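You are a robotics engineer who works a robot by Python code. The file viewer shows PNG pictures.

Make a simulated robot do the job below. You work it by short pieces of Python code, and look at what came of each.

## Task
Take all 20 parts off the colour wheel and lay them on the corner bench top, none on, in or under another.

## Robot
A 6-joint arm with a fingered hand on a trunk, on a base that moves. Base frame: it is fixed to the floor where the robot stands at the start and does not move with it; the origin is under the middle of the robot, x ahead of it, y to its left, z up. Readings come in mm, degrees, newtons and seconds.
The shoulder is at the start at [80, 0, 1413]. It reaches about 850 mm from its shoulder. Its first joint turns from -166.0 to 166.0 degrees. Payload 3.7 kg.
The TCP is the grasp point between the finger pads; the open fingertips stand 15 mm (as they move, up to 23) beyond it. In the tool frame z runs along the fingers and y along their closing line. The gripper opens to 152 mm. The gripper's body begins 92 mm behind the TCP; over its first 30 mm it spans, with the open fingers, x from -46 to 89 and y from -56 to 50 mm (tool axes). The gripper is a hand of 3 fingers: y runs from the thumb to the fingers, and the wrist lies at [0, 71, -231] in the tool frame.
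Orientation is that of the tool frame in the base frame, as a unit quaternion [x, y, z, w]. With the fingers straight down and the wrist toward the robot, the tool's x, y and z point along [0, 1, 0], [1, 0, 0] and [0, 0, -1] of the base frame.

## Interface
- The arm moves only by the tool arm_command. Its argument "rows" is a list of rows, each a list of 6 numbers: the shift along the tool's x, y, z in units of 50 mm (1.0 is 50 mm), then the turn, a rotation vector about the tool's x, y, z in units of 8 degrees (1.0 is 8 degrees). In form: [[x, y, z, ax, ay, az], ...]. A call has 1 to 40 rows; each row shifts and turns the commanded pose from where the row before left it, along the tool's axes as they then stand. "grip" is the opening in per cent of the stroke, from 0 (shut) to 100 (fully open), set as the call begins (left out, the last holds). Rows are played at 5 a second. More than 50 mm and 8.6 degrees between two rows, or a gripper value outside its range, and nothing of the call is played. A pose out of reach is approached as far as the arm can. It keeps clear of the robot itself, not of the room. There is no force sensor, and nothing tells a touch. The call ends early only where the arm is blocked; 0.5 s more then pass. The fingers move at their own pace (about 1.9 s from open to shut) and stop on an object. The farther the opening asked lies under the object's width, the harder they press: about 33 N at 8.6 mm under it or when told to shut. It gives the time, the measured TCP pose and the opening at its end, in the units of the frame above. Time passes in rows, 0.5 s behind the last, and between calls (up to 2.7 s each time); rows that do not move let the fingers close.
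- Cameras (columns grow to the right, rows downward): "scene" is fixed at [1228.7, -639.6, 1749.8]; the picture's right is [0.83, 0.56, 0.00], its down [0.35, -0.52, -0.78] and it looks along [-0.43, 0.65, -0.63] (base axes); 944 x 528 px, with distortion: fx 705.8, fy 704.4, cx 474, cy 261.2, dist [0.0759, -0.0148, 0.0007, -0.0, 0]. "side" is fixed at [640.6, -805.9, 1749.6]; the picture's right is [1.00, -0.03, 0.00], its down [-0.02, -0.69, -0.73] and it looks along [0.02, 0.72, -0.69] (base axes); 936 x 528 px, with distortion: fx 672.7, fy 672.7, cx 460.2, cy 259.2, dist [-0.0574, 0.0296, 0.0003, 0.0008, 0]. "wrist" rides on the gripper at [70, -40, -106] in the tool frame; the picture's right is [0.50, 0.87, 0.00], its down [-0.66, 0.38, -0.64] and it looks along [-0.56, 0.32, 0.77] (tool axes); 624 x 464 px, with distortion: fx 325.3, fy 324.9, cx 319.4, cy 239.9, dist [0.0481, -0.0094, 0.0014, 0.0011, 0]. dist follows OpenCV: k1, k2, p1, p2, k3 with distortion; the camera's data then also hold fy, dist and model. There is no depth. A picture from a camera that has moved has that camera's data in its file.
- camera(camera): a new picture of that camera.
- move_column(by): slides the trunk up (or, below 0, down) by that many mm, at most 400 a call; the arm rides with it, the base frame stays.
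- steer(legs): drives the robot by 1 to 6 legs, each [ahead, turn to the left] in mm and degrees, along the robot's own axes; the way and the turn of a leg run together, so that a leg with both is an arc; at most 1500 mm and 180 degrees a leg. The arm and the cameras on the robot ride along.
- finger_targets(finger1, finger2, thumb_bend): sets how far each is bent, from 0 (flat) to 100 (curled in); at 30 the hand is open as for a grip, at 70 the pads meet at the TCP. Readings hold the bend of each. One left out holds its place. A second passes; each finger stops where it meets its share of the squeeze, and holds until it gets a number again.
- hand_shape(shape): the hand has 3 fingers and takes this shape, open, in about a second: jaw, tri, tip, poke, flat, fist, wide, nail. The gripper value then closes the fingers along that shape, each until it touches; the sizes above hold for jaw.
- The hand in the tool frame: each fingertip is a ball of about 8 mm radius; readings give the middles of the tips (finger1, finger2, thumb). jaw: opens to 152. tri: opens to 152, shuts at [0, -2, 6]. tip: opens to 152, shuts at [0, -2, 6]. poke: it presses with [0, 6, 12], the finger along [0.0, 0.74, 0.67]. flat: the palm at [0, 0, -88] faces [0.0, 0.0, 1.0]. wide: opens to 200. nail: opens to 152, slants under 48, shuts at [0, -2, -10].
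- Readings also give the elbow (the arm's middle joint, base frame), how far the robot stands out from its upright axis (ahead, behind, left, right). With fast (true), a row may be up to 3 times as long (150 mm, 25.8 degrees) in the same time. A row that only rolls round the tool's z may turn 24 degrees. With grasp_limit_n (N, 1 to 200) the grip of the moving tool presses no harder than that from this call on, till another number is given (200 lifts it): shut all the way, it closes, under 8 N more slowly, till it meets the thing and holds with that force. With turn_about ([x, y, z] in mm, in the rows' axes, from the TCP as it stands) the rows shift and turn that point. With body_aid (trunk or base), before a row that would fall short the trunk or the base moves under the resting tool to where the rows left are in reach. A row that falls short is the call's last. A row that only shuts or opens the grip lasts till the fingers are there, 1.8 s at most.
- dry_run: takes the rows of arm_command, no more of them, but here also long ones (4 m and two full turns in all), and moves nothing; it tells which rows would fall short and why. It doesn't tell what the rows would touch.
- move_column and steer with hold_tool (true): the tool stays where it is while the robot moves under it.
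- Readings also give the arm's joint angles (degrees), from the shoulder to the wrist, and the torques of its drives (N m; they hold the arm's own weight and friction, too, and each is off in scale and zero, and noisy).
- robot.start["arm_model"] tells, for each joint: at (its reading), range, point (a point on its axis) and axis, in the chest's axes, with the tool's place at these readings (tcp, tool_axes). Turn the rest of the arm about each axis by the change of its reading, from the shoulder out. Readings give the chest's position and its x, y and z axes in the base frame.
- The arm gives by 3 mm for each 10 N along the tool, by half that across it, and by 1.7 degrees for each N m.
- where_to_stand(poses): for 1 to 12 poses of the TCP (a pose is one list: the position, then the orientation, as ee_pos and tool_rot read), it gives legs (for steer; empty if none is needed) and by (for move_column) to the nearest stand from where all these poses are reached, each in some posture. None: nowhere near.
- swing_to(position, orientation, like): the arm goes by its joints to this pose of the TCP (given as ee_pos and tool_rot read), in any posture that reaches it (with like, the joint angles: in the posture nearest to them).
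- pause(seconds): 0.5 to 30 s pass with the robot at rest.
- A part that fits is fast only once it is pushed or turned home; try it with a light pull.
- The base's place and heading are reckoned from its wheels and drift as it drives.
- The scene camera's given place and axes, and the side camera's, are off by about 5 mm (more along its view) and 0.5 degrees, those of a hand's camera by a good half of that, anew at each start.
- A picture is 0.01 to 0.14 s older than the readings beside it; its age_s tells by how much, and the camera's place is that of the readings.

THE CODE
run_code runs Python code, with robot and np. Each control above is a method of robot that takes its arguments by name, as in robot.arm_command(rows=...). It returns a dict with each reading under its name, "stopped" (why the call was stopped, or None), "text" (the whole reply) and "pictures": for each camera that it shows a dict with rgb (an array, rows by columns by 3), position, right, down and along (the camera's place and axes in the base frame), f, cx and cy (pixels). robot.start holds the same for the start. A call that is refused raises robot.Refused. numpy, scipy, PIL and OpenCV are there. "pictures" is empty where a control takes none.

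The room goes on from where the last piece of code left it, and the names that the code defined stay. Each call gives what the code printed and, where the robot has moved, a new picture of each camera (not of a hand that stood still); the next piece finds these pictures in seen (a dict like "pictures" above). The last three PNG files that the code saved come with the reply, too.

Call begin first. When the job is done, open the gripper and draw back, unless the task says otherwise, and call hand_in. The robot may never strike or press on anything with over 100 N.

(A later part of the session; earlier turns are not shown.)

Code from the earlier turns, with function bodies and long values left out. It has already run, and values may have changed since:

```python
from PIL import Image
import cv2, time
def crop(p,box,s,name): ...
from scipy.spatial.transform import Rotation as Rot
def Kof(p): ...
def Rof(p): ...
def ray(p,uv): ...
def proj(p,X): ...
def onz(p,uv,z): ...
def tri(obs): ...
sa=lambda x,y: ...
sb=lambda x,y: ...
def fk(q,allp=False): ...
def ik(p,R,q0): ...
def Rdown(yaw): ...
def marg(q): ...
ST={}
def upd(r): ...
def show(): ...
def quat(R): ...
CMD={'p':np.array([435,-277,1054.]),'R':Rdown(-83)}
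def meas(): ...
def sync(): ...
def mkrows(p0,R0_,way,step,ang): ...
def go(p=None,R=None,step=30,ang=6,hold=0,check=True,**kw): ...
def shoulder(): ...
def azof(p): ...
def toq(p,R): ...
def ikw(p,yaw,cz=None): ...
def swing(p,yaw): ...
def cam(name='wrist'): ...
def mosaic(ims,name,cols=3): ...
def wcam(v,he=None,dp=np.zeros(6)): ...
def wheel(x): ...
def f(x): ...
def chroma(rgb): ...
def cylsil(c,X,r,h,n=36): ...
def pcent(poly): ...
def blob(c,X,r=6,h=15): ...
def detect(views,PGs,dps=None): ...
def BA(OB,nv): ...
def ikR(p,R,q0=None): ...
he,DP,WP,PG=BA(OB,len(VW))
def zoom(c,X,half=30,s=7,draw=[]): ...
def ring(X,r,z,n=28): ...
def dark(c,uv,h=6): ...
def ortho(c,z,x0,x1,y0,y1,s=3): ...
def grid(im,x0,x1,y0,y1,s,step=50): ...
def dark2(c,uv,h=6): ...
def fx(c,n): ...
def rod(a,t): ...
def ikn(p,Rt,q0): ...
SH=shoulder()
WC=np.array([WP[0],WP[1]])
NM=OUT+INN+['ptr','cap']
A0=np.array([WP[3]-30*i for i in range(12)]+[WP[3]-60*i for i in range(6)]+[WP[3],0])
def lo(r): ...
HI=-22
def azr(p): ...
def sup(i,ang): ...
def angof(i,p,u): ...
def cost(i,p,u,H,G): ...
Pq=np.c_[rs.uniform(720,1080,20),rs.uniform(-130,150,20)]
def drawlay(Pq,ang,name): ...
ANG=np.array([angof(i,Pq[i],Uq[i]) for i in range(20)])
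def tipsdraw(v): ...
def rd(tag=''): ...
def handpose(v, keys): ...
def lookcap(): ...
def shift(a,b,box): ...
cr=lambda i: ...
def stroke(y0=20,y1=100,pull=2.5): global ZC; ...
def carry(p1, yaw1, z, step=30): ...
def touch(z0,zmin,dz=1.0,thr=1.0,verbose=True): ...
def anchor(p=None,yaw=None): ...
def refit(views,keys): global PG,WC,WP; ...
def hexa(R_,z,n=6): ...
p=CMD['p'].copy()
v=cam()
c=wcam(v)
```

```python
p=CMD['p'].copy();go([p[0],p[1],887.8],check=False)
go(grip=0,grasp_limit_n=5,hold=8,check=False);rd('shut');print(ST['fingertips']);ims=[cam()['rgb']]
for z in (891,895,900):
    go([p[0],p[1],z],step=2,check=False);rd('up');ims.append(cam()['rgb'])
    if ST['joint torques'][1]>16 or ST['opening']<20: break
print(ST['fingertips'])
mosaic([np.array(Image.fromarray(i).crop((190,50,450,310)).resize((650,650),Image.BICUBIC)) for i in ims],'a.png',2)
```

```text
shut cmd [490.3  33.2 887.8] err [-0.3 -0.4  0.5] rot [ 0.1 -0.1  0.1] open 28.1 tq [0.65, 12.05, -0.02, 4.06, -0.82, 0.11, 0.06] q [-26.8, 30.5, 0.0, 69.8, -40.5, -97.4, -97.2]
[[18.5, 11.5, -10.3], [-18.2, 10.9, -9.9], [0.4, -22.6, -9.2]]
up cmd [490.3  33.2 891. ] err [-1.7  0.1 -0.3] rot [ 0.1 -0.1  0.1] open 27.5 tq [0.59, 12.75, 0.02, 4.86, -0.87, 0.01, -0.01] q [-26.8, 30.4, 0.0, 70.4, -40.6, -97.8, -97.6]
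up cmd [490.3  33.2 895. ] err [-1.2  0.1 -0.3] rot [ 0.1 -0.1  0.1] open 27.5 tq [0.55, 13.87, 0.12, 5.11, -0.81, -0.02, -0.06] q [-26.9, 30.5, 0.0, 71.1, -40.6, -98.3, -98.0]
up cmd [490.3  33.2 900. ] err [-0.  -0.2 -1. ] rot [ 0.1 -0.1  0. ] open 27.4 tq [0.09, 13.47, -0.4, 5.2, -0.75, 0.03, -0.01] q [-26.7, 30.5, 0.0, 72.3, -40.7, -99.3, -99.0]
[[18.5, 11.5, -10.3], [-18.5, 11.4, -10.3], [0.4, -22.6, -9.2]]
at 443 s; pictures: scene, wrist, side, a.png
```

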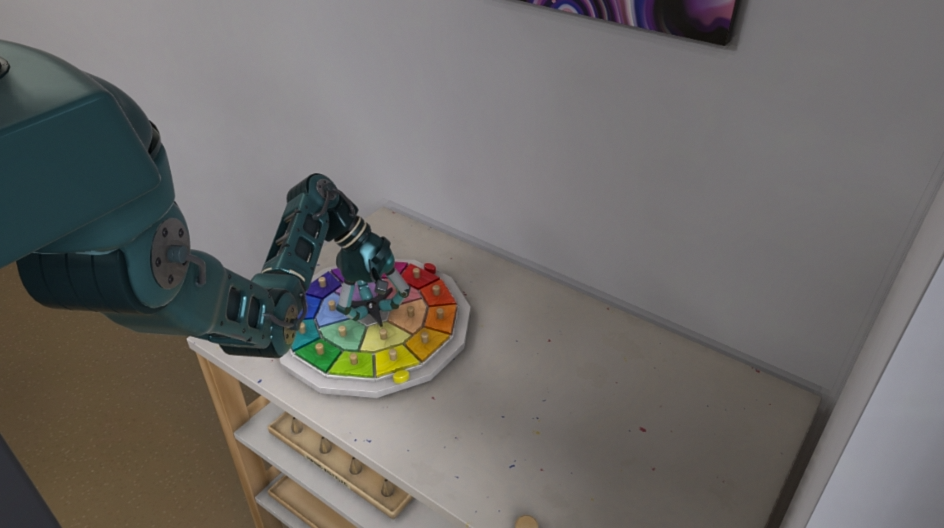

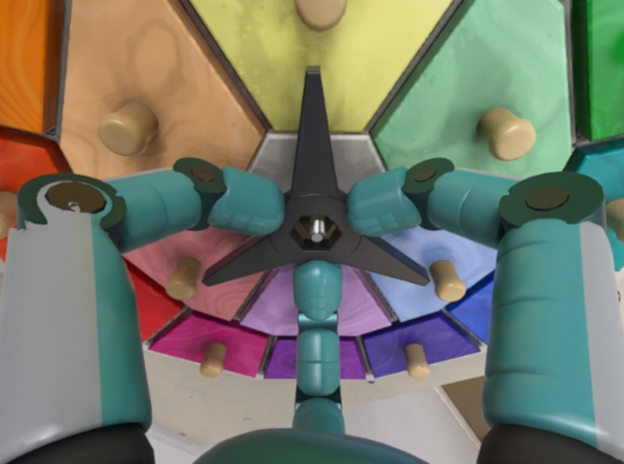

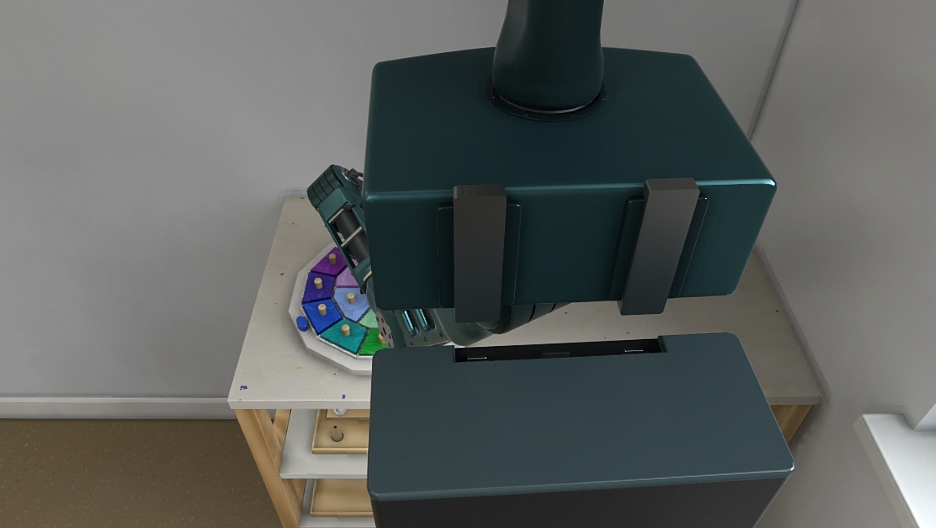

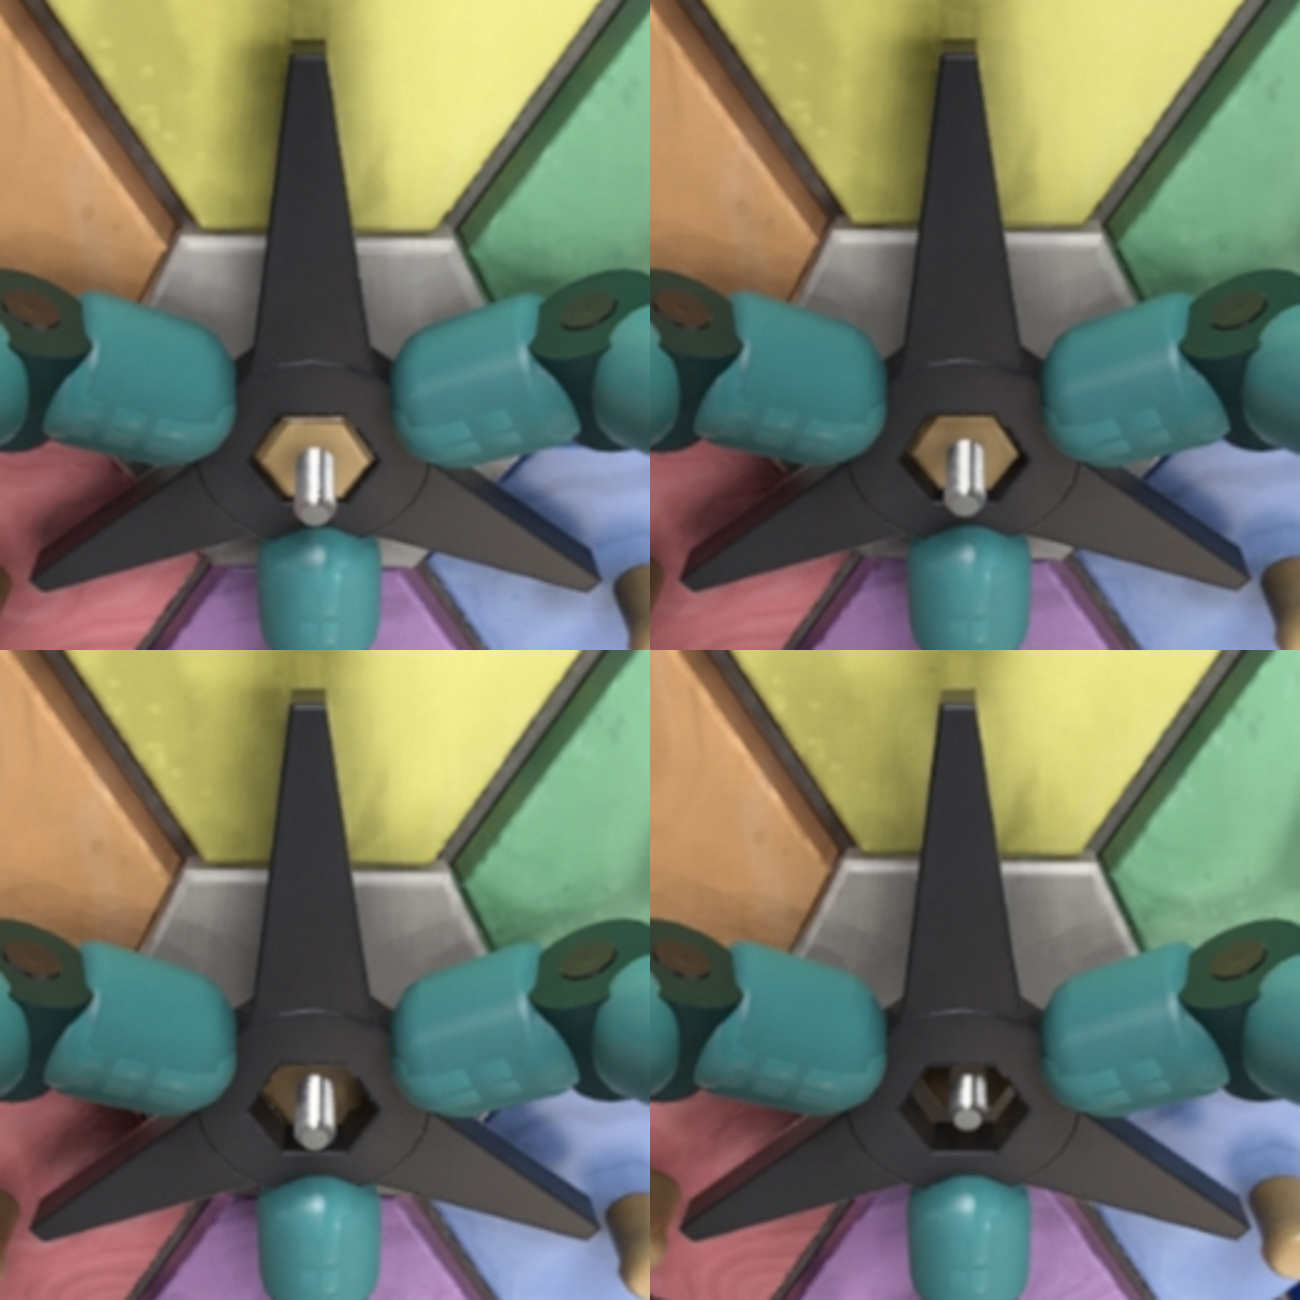

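```python
go([p[0],p[1],930],step=5);print(ST['opening'])
go([740,0,930],15,step=18,ang=3);print(ST['opening'])
go([760,0,900],14,step=12)
go([Pq[18][0],Pq[18][1],890],-19.5,step=18,ang=3);rd()
go([Pq[18][0],Pq[18][1],870],step=6)
zt=touch(859,853,dz=.8,thr=.8);rd()
```

```text
27.4
27.4
 cmd [1094.4  -50.7  890. ] err [ 0.8 -0.2 -0.4] rot [ 0.3 -0.1  0.4] open 28.3 tq [0.82, 15.16, -0.32, 5.41, -0.8, 0.27, 0.06] q [47.9, 42.0, 0.0, 48.5, -37.3, -74.9, -109.2]
touch [(861.0, 15.7, 0.0), (860.2, 16.1, -0.6), (859.4000000000001, 15.47, 0.2), (858.6000000000001, 16.06, 2.0), (857.8000000000002, 15.68, -0.7), (857.0000000000002, 15.47, 0.1), (856.2000000000003, 14.98, 0.7), (855.4000000000003, 13.24, 1.3)]
 cmd [1094.4  -50.7  855.4] err [1.6 0.6 1.3] rot [ 0.4 -0.4  0.4] open 28.2 tq [0.2, 13.24, -0.16, 3.26, -0.5, -0.08, -0.01] q [47.8, 44.6, 0.0, 35.9, -39.6, -67.0, -102.5]
at 461 s; pictures: scene, wrist, side
```

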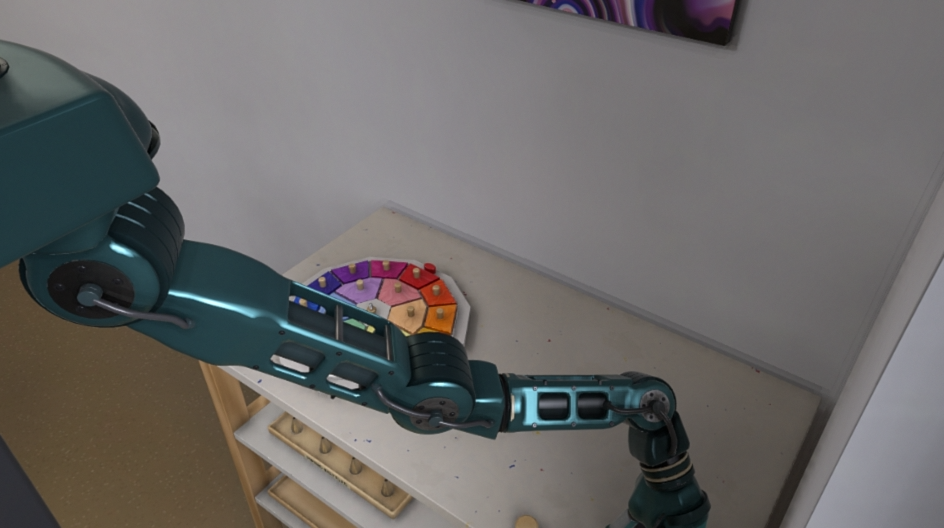

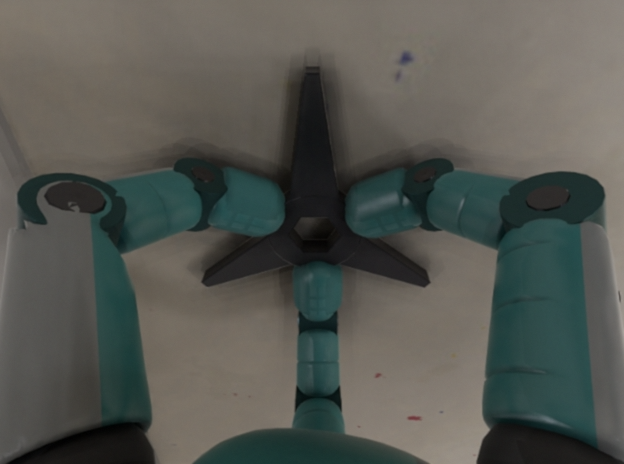

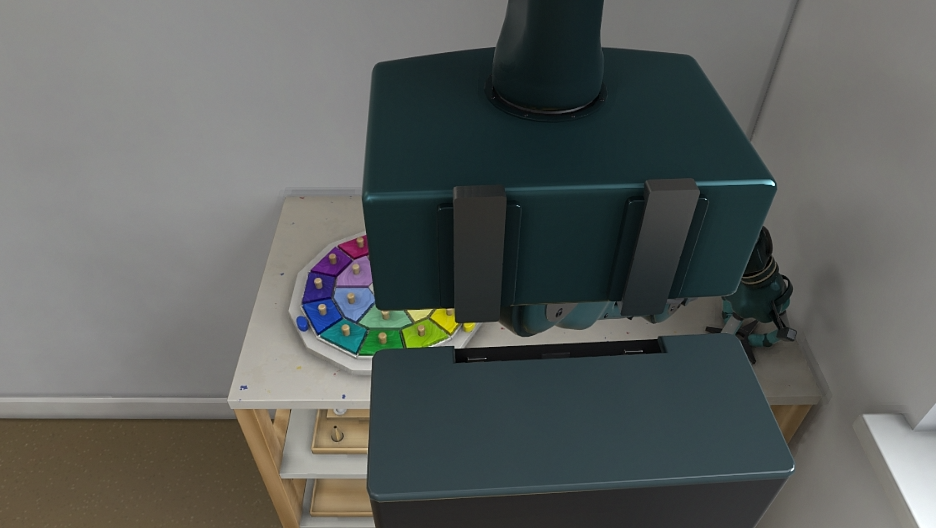

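```python
p=CMD['p'].copy();go([p[0],p[1],857.5],check=False);go(grip=29,hold=7);go([p[0],p[1],880],step=4);go([p[0],p[1],940],step=20);c1=cam()
go([760,80,990],40)
upd(robot.hand_shape(shape='tip'));go(grip=20,grasp_limit_n=10,hold=7)
upd(robot.move_column(by=1333-1383));show()
anchor([760,80,950],40);rd();print(ST['chest position'])
Image.fromarray(c1['rgb']).save('a.png')
# pick and place yaws per tile
JOB={}
for i,k in enumerate(NM[:18]):
    dl=ANG[i]-A0[i];a1,r1=azr(Pq[i]);a0,r0_=azr(PG[k][:2])
    l=max(a0+lo(r0_),a1+lo(r1)-dl);h=min(a0+HI,a1+HI-dl);y0=(l+h)/2;y1=y0+dl;JOB[k]=(y0,Pq[i].copy(),y1)
    ms=[]
    for pp,yy in ((np.r_[PG[k][:2],906],y0),(np.r_[PG[k][:2],950],y0),(np.r_[Pq[i],950],y1),(np.r_[Pq[i],880],y1)):
        a,b=toq(pp,Rdown(yy));q,ok=ikn(a,b,[-np.degrees(np.arctan2(a[1],a[0]-80))-7,30,0,85,-30,-90,-135]);ms.append((int(marg(q)),int(q[3])) if ok else None)
    print(k,round(y0),round(y1),round(y0-a0),round(y1-a1),ms)
```

```text
{'time_s': 476.4, 'ee_pos': [759.8, 81.3, 940.9], 'tool_rot': [0.907, -0.421, -0.001, 0.001], 'opening': 29.5, 'bend': [62.0, 62.0, 62.0], 'joint angles': [8.9, 30.2, 0.0, 93.3, -27.1, -92.7, -143.5], 'robot x, y, heading': [681.9, -479.8, 94.3], 'chest position': [678.6, -483.1, 1334.7], 'stands out': [608.0, 268.0, 304.0, 304.0]}
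 cmd [760.  80. 950.] err [ 0.4 -0.4  0.6] rot [-0.2  0.2  0.2] open 29.5 tq [0.76, 13.4, -0.18, 4.57, -0.42, 0.46, 0.06] q [9.0, 30.8, 0.0, 94.4, -27.1, -94.2, -144.4]
[678.6, -483.1, 1334.7]
red 87 -2 -22 -62 [(18, 59), (16, 65), (6, 102), (16, 94)]
redor 31 27 -72 -22 [(24, 51), (18, 58), (11, 107), (15, 99)]
orange 59 36 -40 -30 [(29, 85), (22, 90), (8, 137), (18, 128)]
yelor 71 18 -27 -39 [(17, 105), (14, 110), (35, 52), (34, 36)]
yellow 63 52 -38 -34 [(18, 116), (10, 121), (23, 89), (28, 80)]
yelgr 83 4 -28 -69 [(17, 124), (11, 130), (18, 63), (29, 51)]
green 98 12 -23 -34 [(13, 123), (10, 128), (31, 49), (29, 31)]
teal 99 34 -28 -51 [(18, 112), (15, 117), (8, 113), (20, 104)]
blue 78 0 -51 -40 [(21, 92), (14, 96), (16, 103), (28, 95)]
bluvi 97 53 -29 -37 [(23, 79), (20, 84), (33, 53), (36, 38)]
violet 99 -12 -22 -77 [(17, 65), (15, 71), (10, 72), (20, 61)]
redvi 71 25 -44 -30 [(44, 47), (36, 55), (11, 126), (22, 117)]
i_red 81 14 -30 -63 [(23, 77), (21, 82), (10, 90), (21, 81)]
i_or 83 28 -22 -37 [(14, 94), (12, 99), (34, 50), (29, 31)]
i_yel 62 35 -45 -36 [(18, 107), (11, 112), (11, 120), (24, 112)]
i_gr 64 55 -53 -25 [(14, 107), (7, 112), (20, 55), (26, 41)]
i_blu 55 64 -67 -22 [(13, 87), (7, 92), (7, 139), (15, 129)]
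i_vi 49 22 -69 -30 [(20, 65), (14, 71), (21, 78), (26, 69)]
at 477 s; pictures: scene, wrist, side, a.png
```

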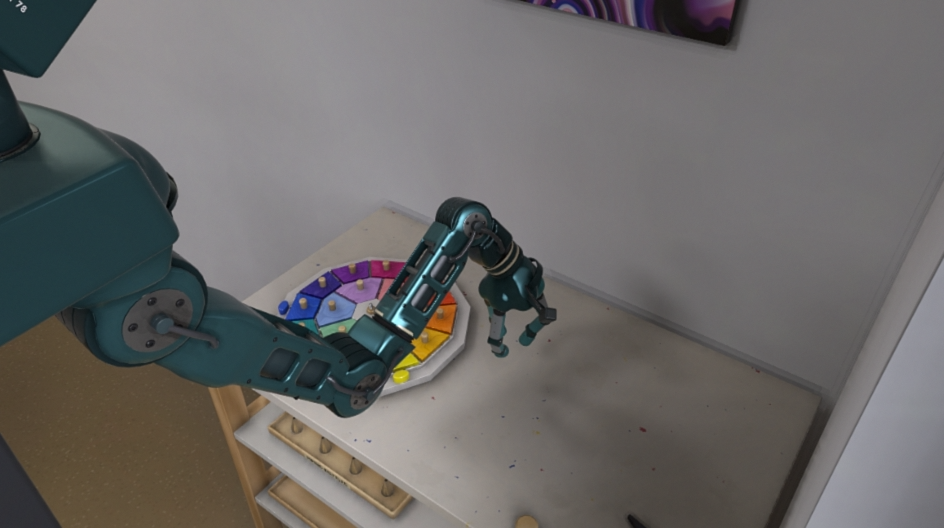

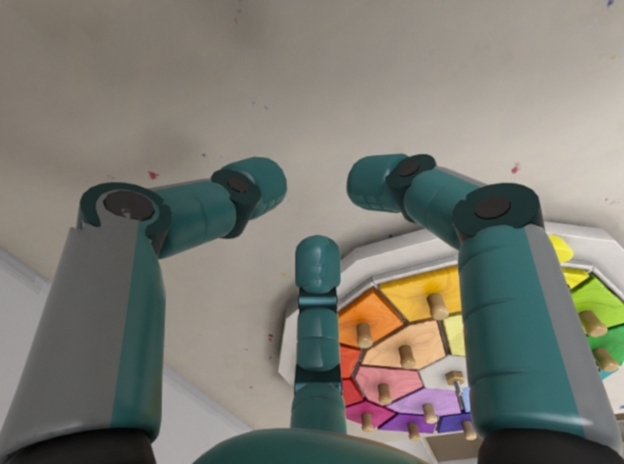

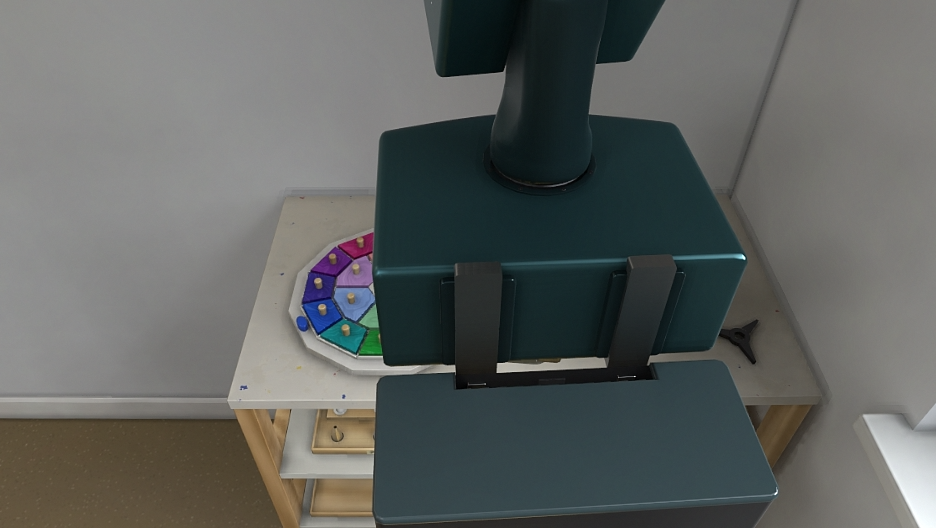

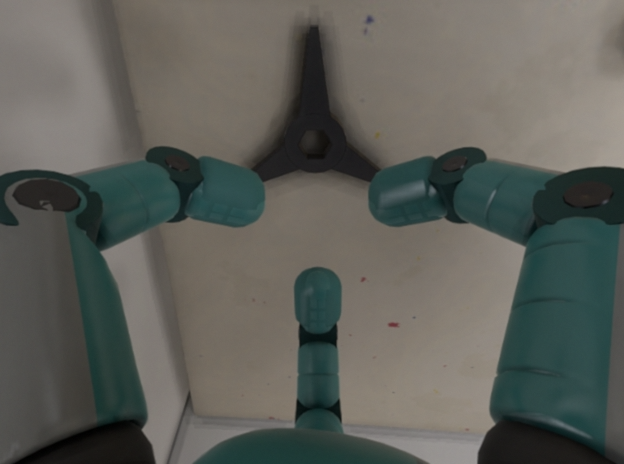

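```python
def yawof(R): return float(np.degrees(np.arctan2(-R[1,1],-R[0,1])))
def polar(p1,yaw1,z,step=28,**kw):
    p0=CMD['p'];a0,r0_=azr(p0[:2]);a1,r1=azr(np.array(p1[:2]));y0=yawof(CMD['R']);L=np.hypot(np.radians(a1-a0)*(r0_+r1)/2,r1-r0_)
    n=max(2,int(np.ceil(L/step*1.25)),int(np.ceil(abs(yaw1-y0)/4.5)));way=[]
    ts=np.arange(1,n+1)/n;ts=.5*ts+.5*(1-np.cos(np.pi*ts))/2
    for t in ts:
        a=np.radians(a0+(a1-a0)*t);r_=r0_+(r1-r0_)*t;way.append((np.r_[SH+r_*np.array([np.cos(a),np.sin(a)]),p0[2]+(z-p0[2])*t],Rdown(y0+(yaw1-y0)*t)))
    rows,pe,Re=mkrows(CMD['p'],CMD['R'],way,48,8)
    for i in range(0,len(rows),40):
        r=upd(robot.arm_command(rows=rows[i:i+40],**kw))
        if r.get('stopped'): raise RuntimeError(r['text'])
    CMD['p'],CMD['R']=pe,Re;mp,mR=meas()
    if np.linalg.norm(mp-pe)>9: print(r['text']);raise RuntimeError('off %s'%(mp-pe))
    if np.linalg.norm(mp-pe)>2.5 or np.degrees(np.linalg.norm(Rot.from_matrix(mR@Re.T).as_rotvec()))>.55: print('re-anchor',mp-pe);anchor()
LOG={}
def pz(img,box=(190,70,450,330),s=1.5): 
    im=Image.fromarray(img).crop(box);return np.array(im.resize((int(im.width*s),int(im.height*s)),Image.BICUBIC))
def pick(k,zg=906.6,force=10):
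    y0=JOB[k][0];X=PG[k].copy();L=LOG.setdefault(k,{})
    polar(X,y0,950,grip=20);anchor()
    go([X[0],X[1],926],step=10,hold=1);v=cam();c=wcam(v);b=blob(c,X);off=None
    if b is not None and .8<b[1]<1.25:
        u,A=pcent(cylsil(c,X,6,15));off=(onz(c,b[0]-(u-proj(c,X)),X[2])-X)[:2]
        if np.linalg.norm(off)>4: raise RuntimeError('peg off %s'%off)
        X[:2]+=.6*off
    L['pre']=zoom(c,X,half=130,s=2,draw=[(ring(X,6,906.3),(0,0,255)),(ring(X,6,891.3),(0,0,0))])
    go([X[0],X[1],912],step=6);t_f=ST['joint torques'][1];go([X[0],X[1],zg],step=2.5);t_d=ST['joint torques'][1]
    go(grip=0,grasp_limit_n=force,hold=4,check=False);o1=ST['opening'];L['shut']=cam()['rgb'];tips=np.array(ST['fingertips'])
    go([X[0],X[1],zg+3],step=1.5,check=False);t_u=ST['joint torques'][1]
    print(k,'off',off,'tq',t_f,t_d,t_u,'open',o1,ST['opening'],'centre',tips.mean(0))
    if t_u-t_f>3 or not 5<ST['opening']<16: raise RuntimeError('check grip')
    go([X[0],X[1],zg+18],step=3);L['up']=cam()['rgb']
    if not 5<ST['opening']<16 or ST['joint torques'][1]-t_f>3: raise RuntimeError('check lift')
    go([X[0],X[1],950],step=9);L['zg']=zg
pick('yellow');rd()
L=LOG['yellow'];mosaic([L['pre'],pz(L['shut'],s=2),pz(L['up'],s=2)],'a.png',3)
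```

```text
yellow off [-0.4  0.6] tq 8.69 8.17 9.2 open 9.4 9.4 centre [0.1 0.2 6. ]
 cmd [599.6 -27.4 950. ] err [0.8 0.8 0.2] rot [0.1 0.2 0.2] open 9.4 tq [0.18, 9.86, -0.23, 4.16, -0.52, 0.54, 0.03] q [-13.8, 15.4, 0.0, 121.3, -27.8, -104.1, -150.0]
at 487 s; pictures: scene, wrist, side, a.png
```

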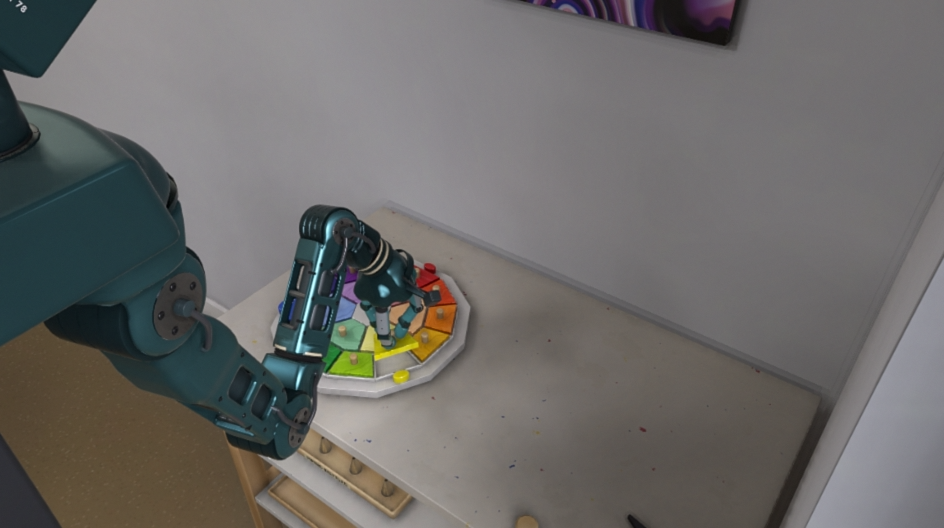

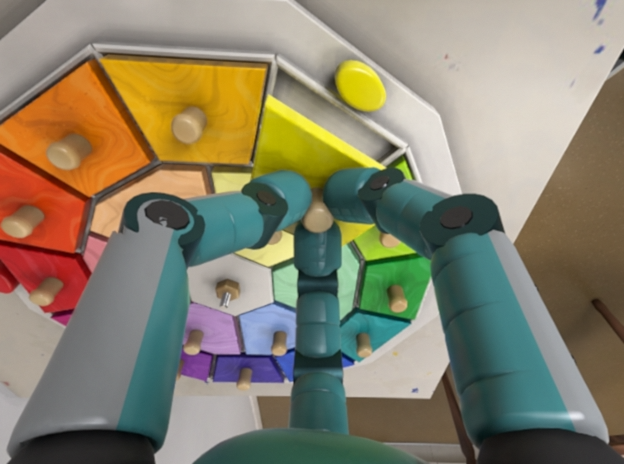

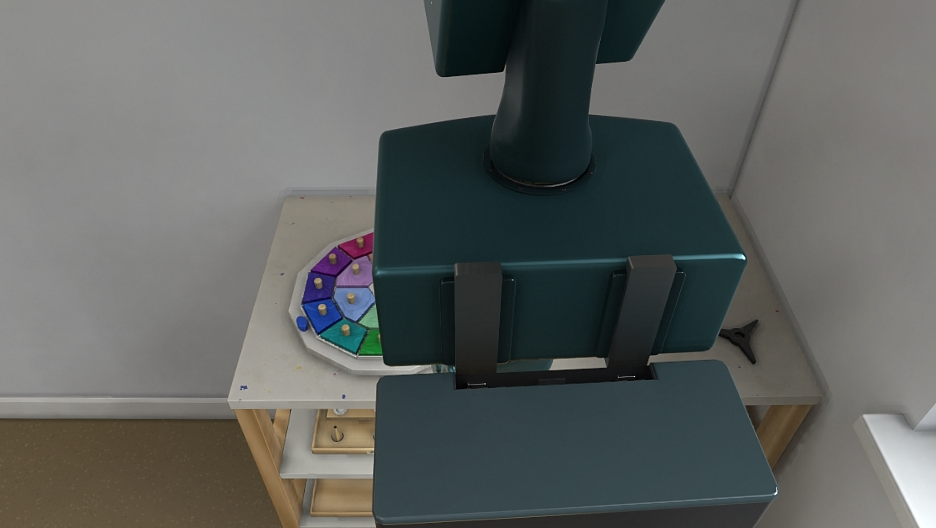

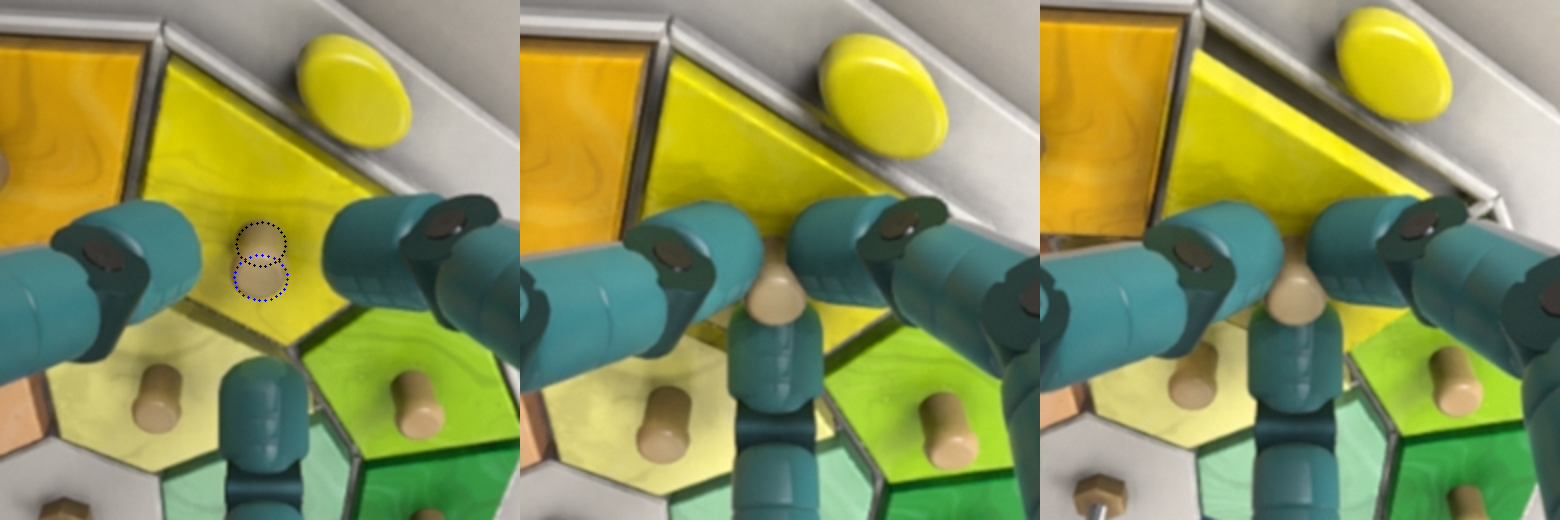

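```python
k='yellow';polar(JOB[k][1],JOB[k][2],950);go([*JOB[k][1],910],step=12)
zt=touch(891,878,dz=1,thr=.9);rd()
```

```text
touch [(893.0, 13.24, -0.1), (892.0, 13.54, -0.5), (891.0, 13.28, -0.2), (890.0, 14.09, 0.8), (889.0, 13.14, 1.6), (888.0, 13.54, 0.2), (887.0, 13.27, 0.5), (886.0, 12.01, 1.2)]
 cmd [712.4 110.7 886. ] err [-0.1 -0.1  1.2] rot [ 0.4 -0.   0. ] open 9.6 tq [-0.15, 12.01, -0.27, 4.49, -0.36, 0.23, 0.02] q [4.1, 29.9, 0.0, 81.3, -23.8, -78.5, -144.0]
at 498 s; pictures: scene, wrist, side
```

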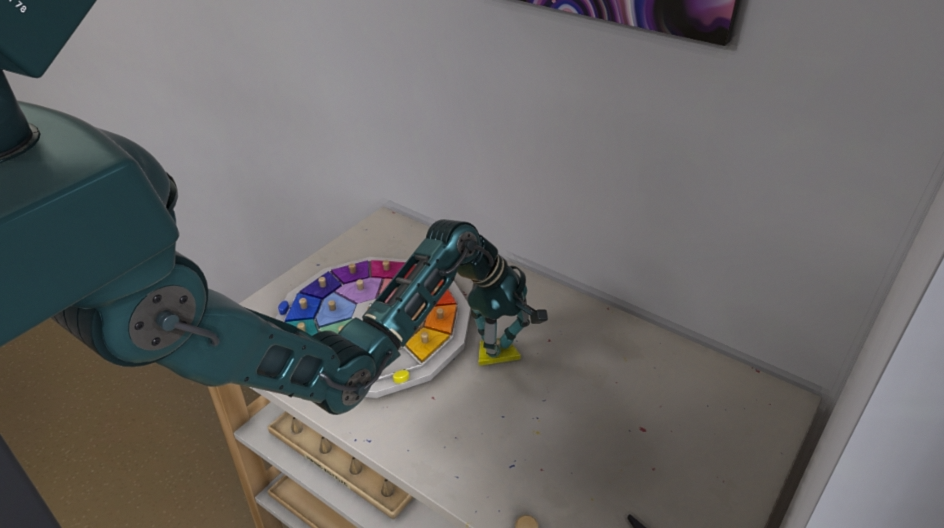

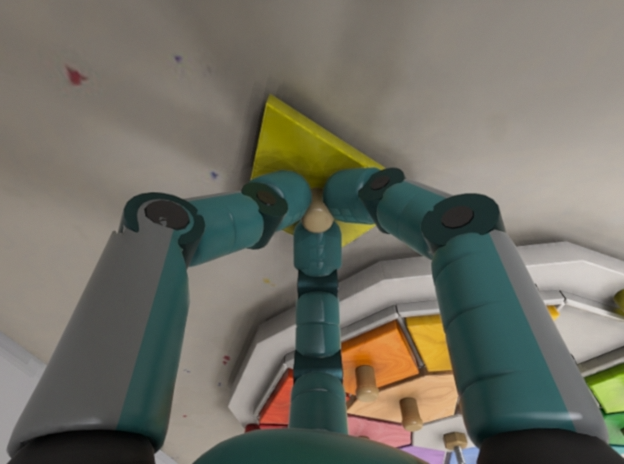

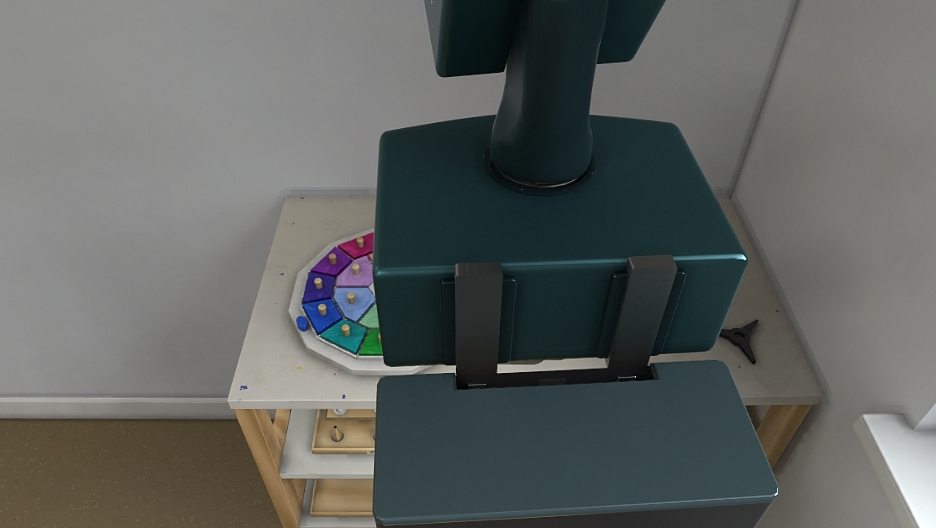

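```python
def release(k,zt):
    p=CMD['p'].copy();go([p[0],p[1],zt+1],check=False);go(grip=20,hold=3);go([p[0],p[1],905],step=5);go([p[0],p[1],950],step=20);LOG[k]['after']=cam();LOG[k]['done']=True
def place(k):
    polar(JOB[k][1],JOB[k][2],950)
    if not 5<ST['opening']<16: raise RuntimeError('lost?')
    LOG[k]['carry']=cam()['rgb']
    go([*JOB[k][1],908],step=12);zt=touch(888,885,dz=1,thr=.9,verbose=False);print('  set down at',zt,meas()[0]-CMD['p']);release(k,zt)
def batch(ks):
    try:
        for k in ks: pick(k);place(k)
    finally:
        ims=[]
        for k in ks:
            L=LOG.get(k,{})
            if 'after' in L: ims+=[cv2.resize(L['pre'],(390,390)),pz(L['up']),pz(L['carry']),pz(L['after']['rgb'],(170,0,470,300),1.3)]
        if ims: mosaic(ims,'a.png',4)
release('yellow',zt)
batch(['yelor','yelgr','green'])
```

```text
yelor off [-0.9  0.8] tq 10.35 10.53 11.16 open 8.6 8.7 centre [-0.4 -0.3  6. ]
  set down at 886 [ 0.2 -0.5  1. ]
yelgr off [-0.3  0.8] tq 7.12 6.82 7.9 open 9.0 9.0 centre [-0.3  0.2  5.9]
  set down at 886 [0.2 1.9 1.7]
green off [-0.2  1.4] tq 7.05 6.95 7.88 open 7.1 7.1 centre [0.6 0.4 6.1]
  set down at 886 [-0.6  0.1  0.7]
at 585 s; pictures: scene, wrist, side, a.png
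```

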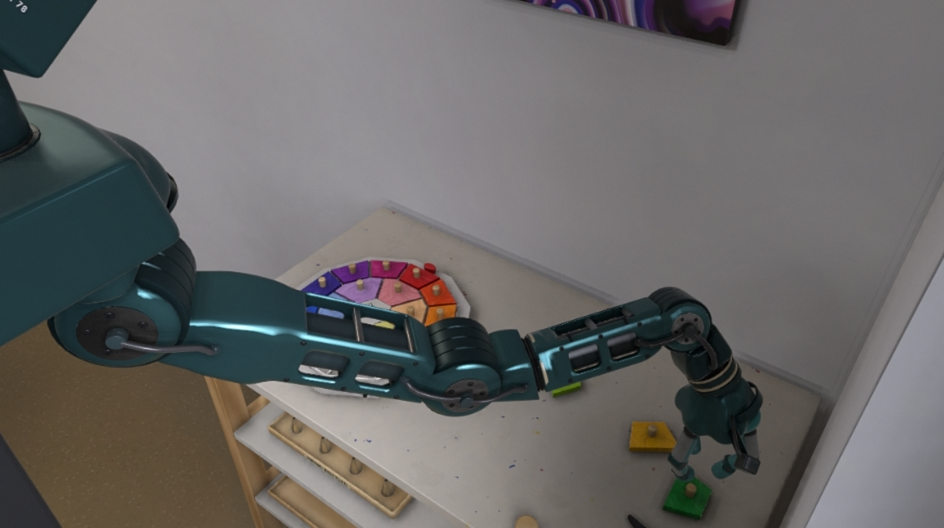

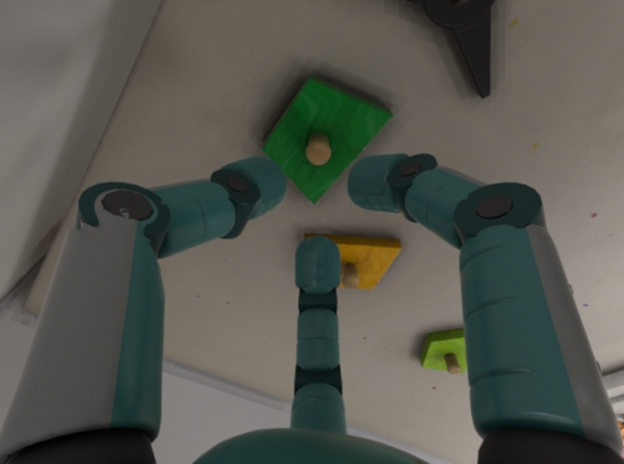

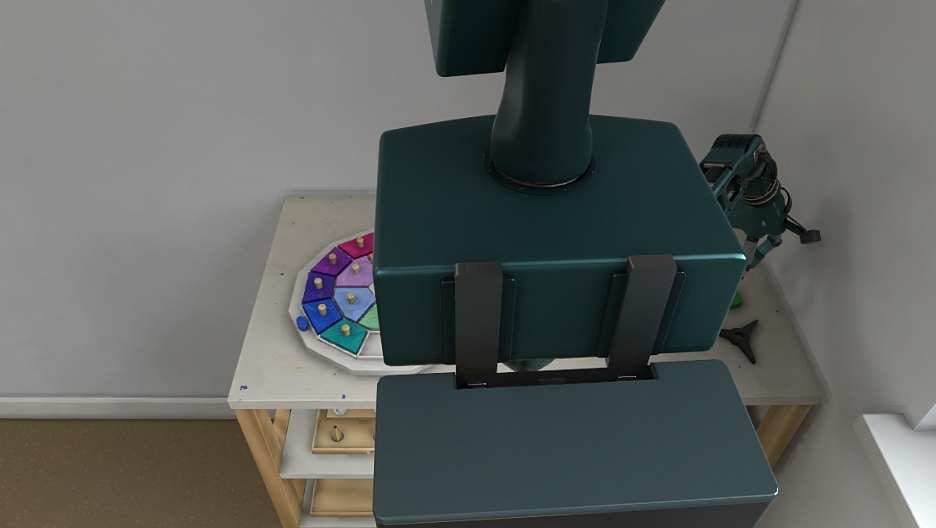

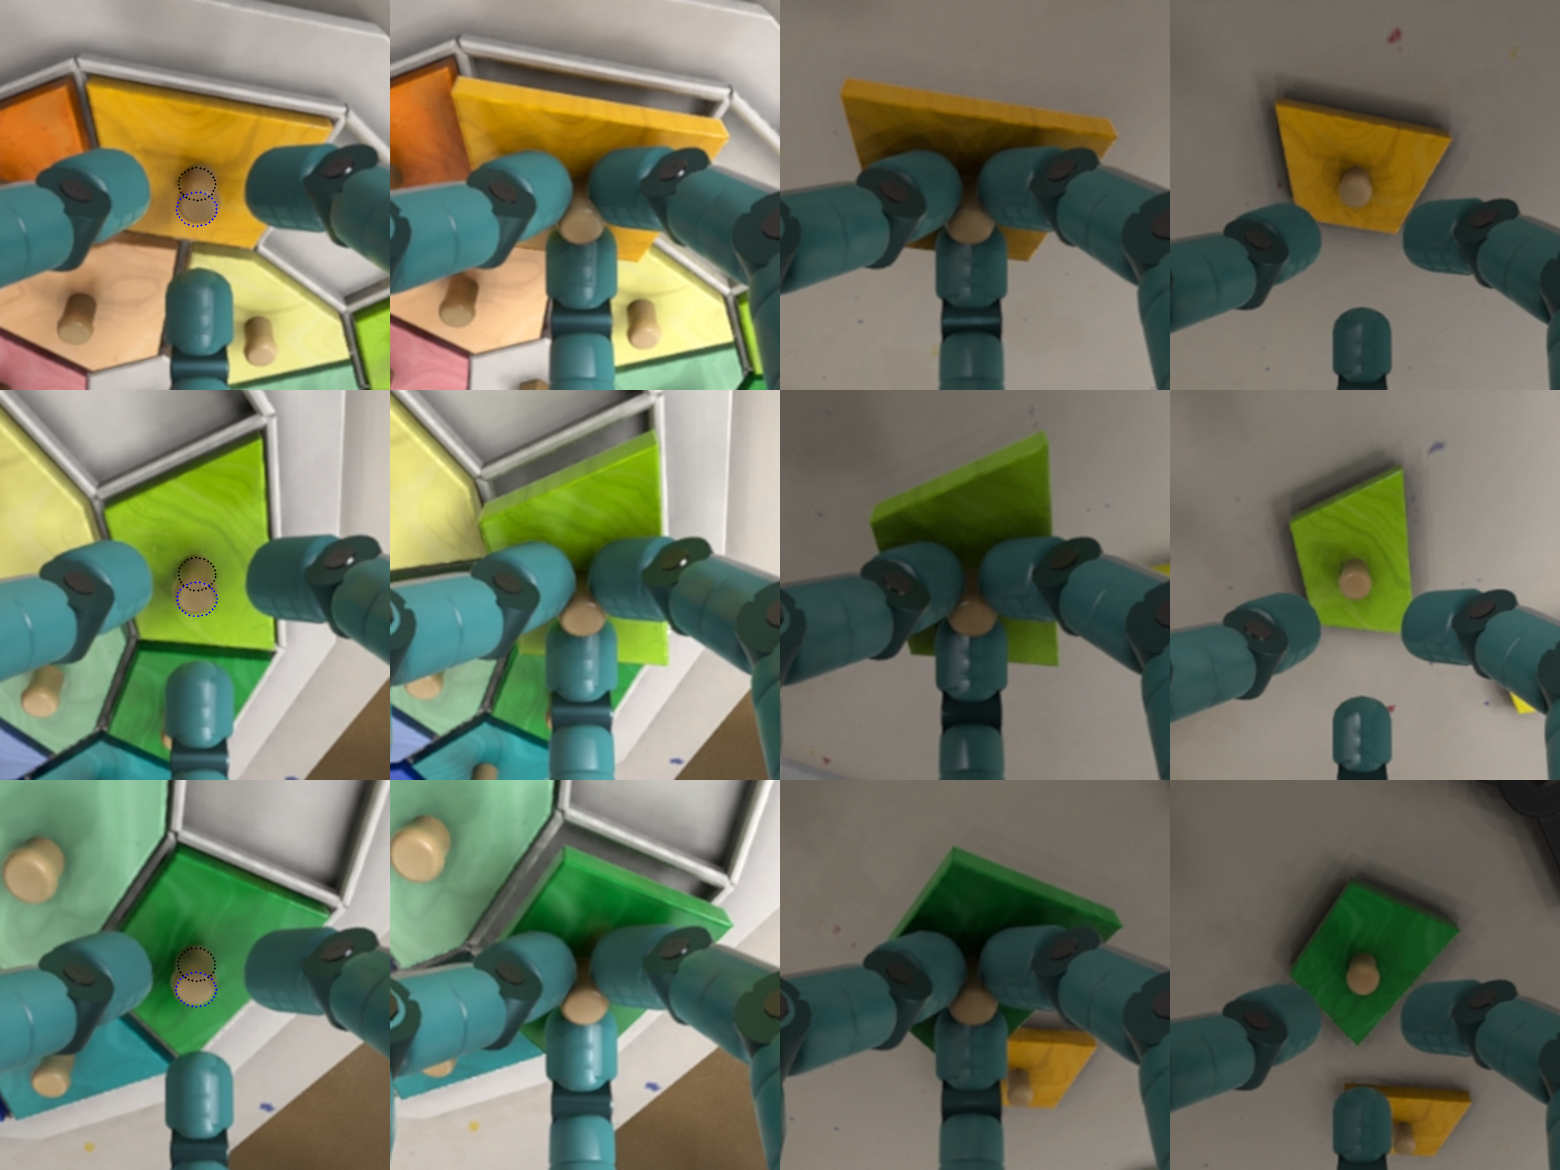

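```python
batch(['i_or','i_gr','bluvi','i_vi'])
```

```text
i_or off None tq 12.42 11.95 13.1 open 10.3 10.3 centre [ 0.  -0.4  4.9]
  set down at 885 [0.2 0.4 1. ]
i_gr off [1.2 0.9] tq 9.71 9.66 9.3 open 6.6 6.7 centre [-0.2  1.6  5.6]
  set down at 886 [-0.7  1.5  1.2]
bluvi off None tq 13.7 13.63 13.93 open 7.7 7.8 centre [-0.1  0.6  5.2]
  set down at 887 [-0.2  0.6  0.3]
i_vi off [1.5 0.2] tq 15.7 14.81 15.61 open 8.2 8.2 centre [-0.2  0.3  6.1]
  set down at 885 [-0.2 -0.2  2.7]
at 701 s; pictures: scene, wrist, side, a.png
```

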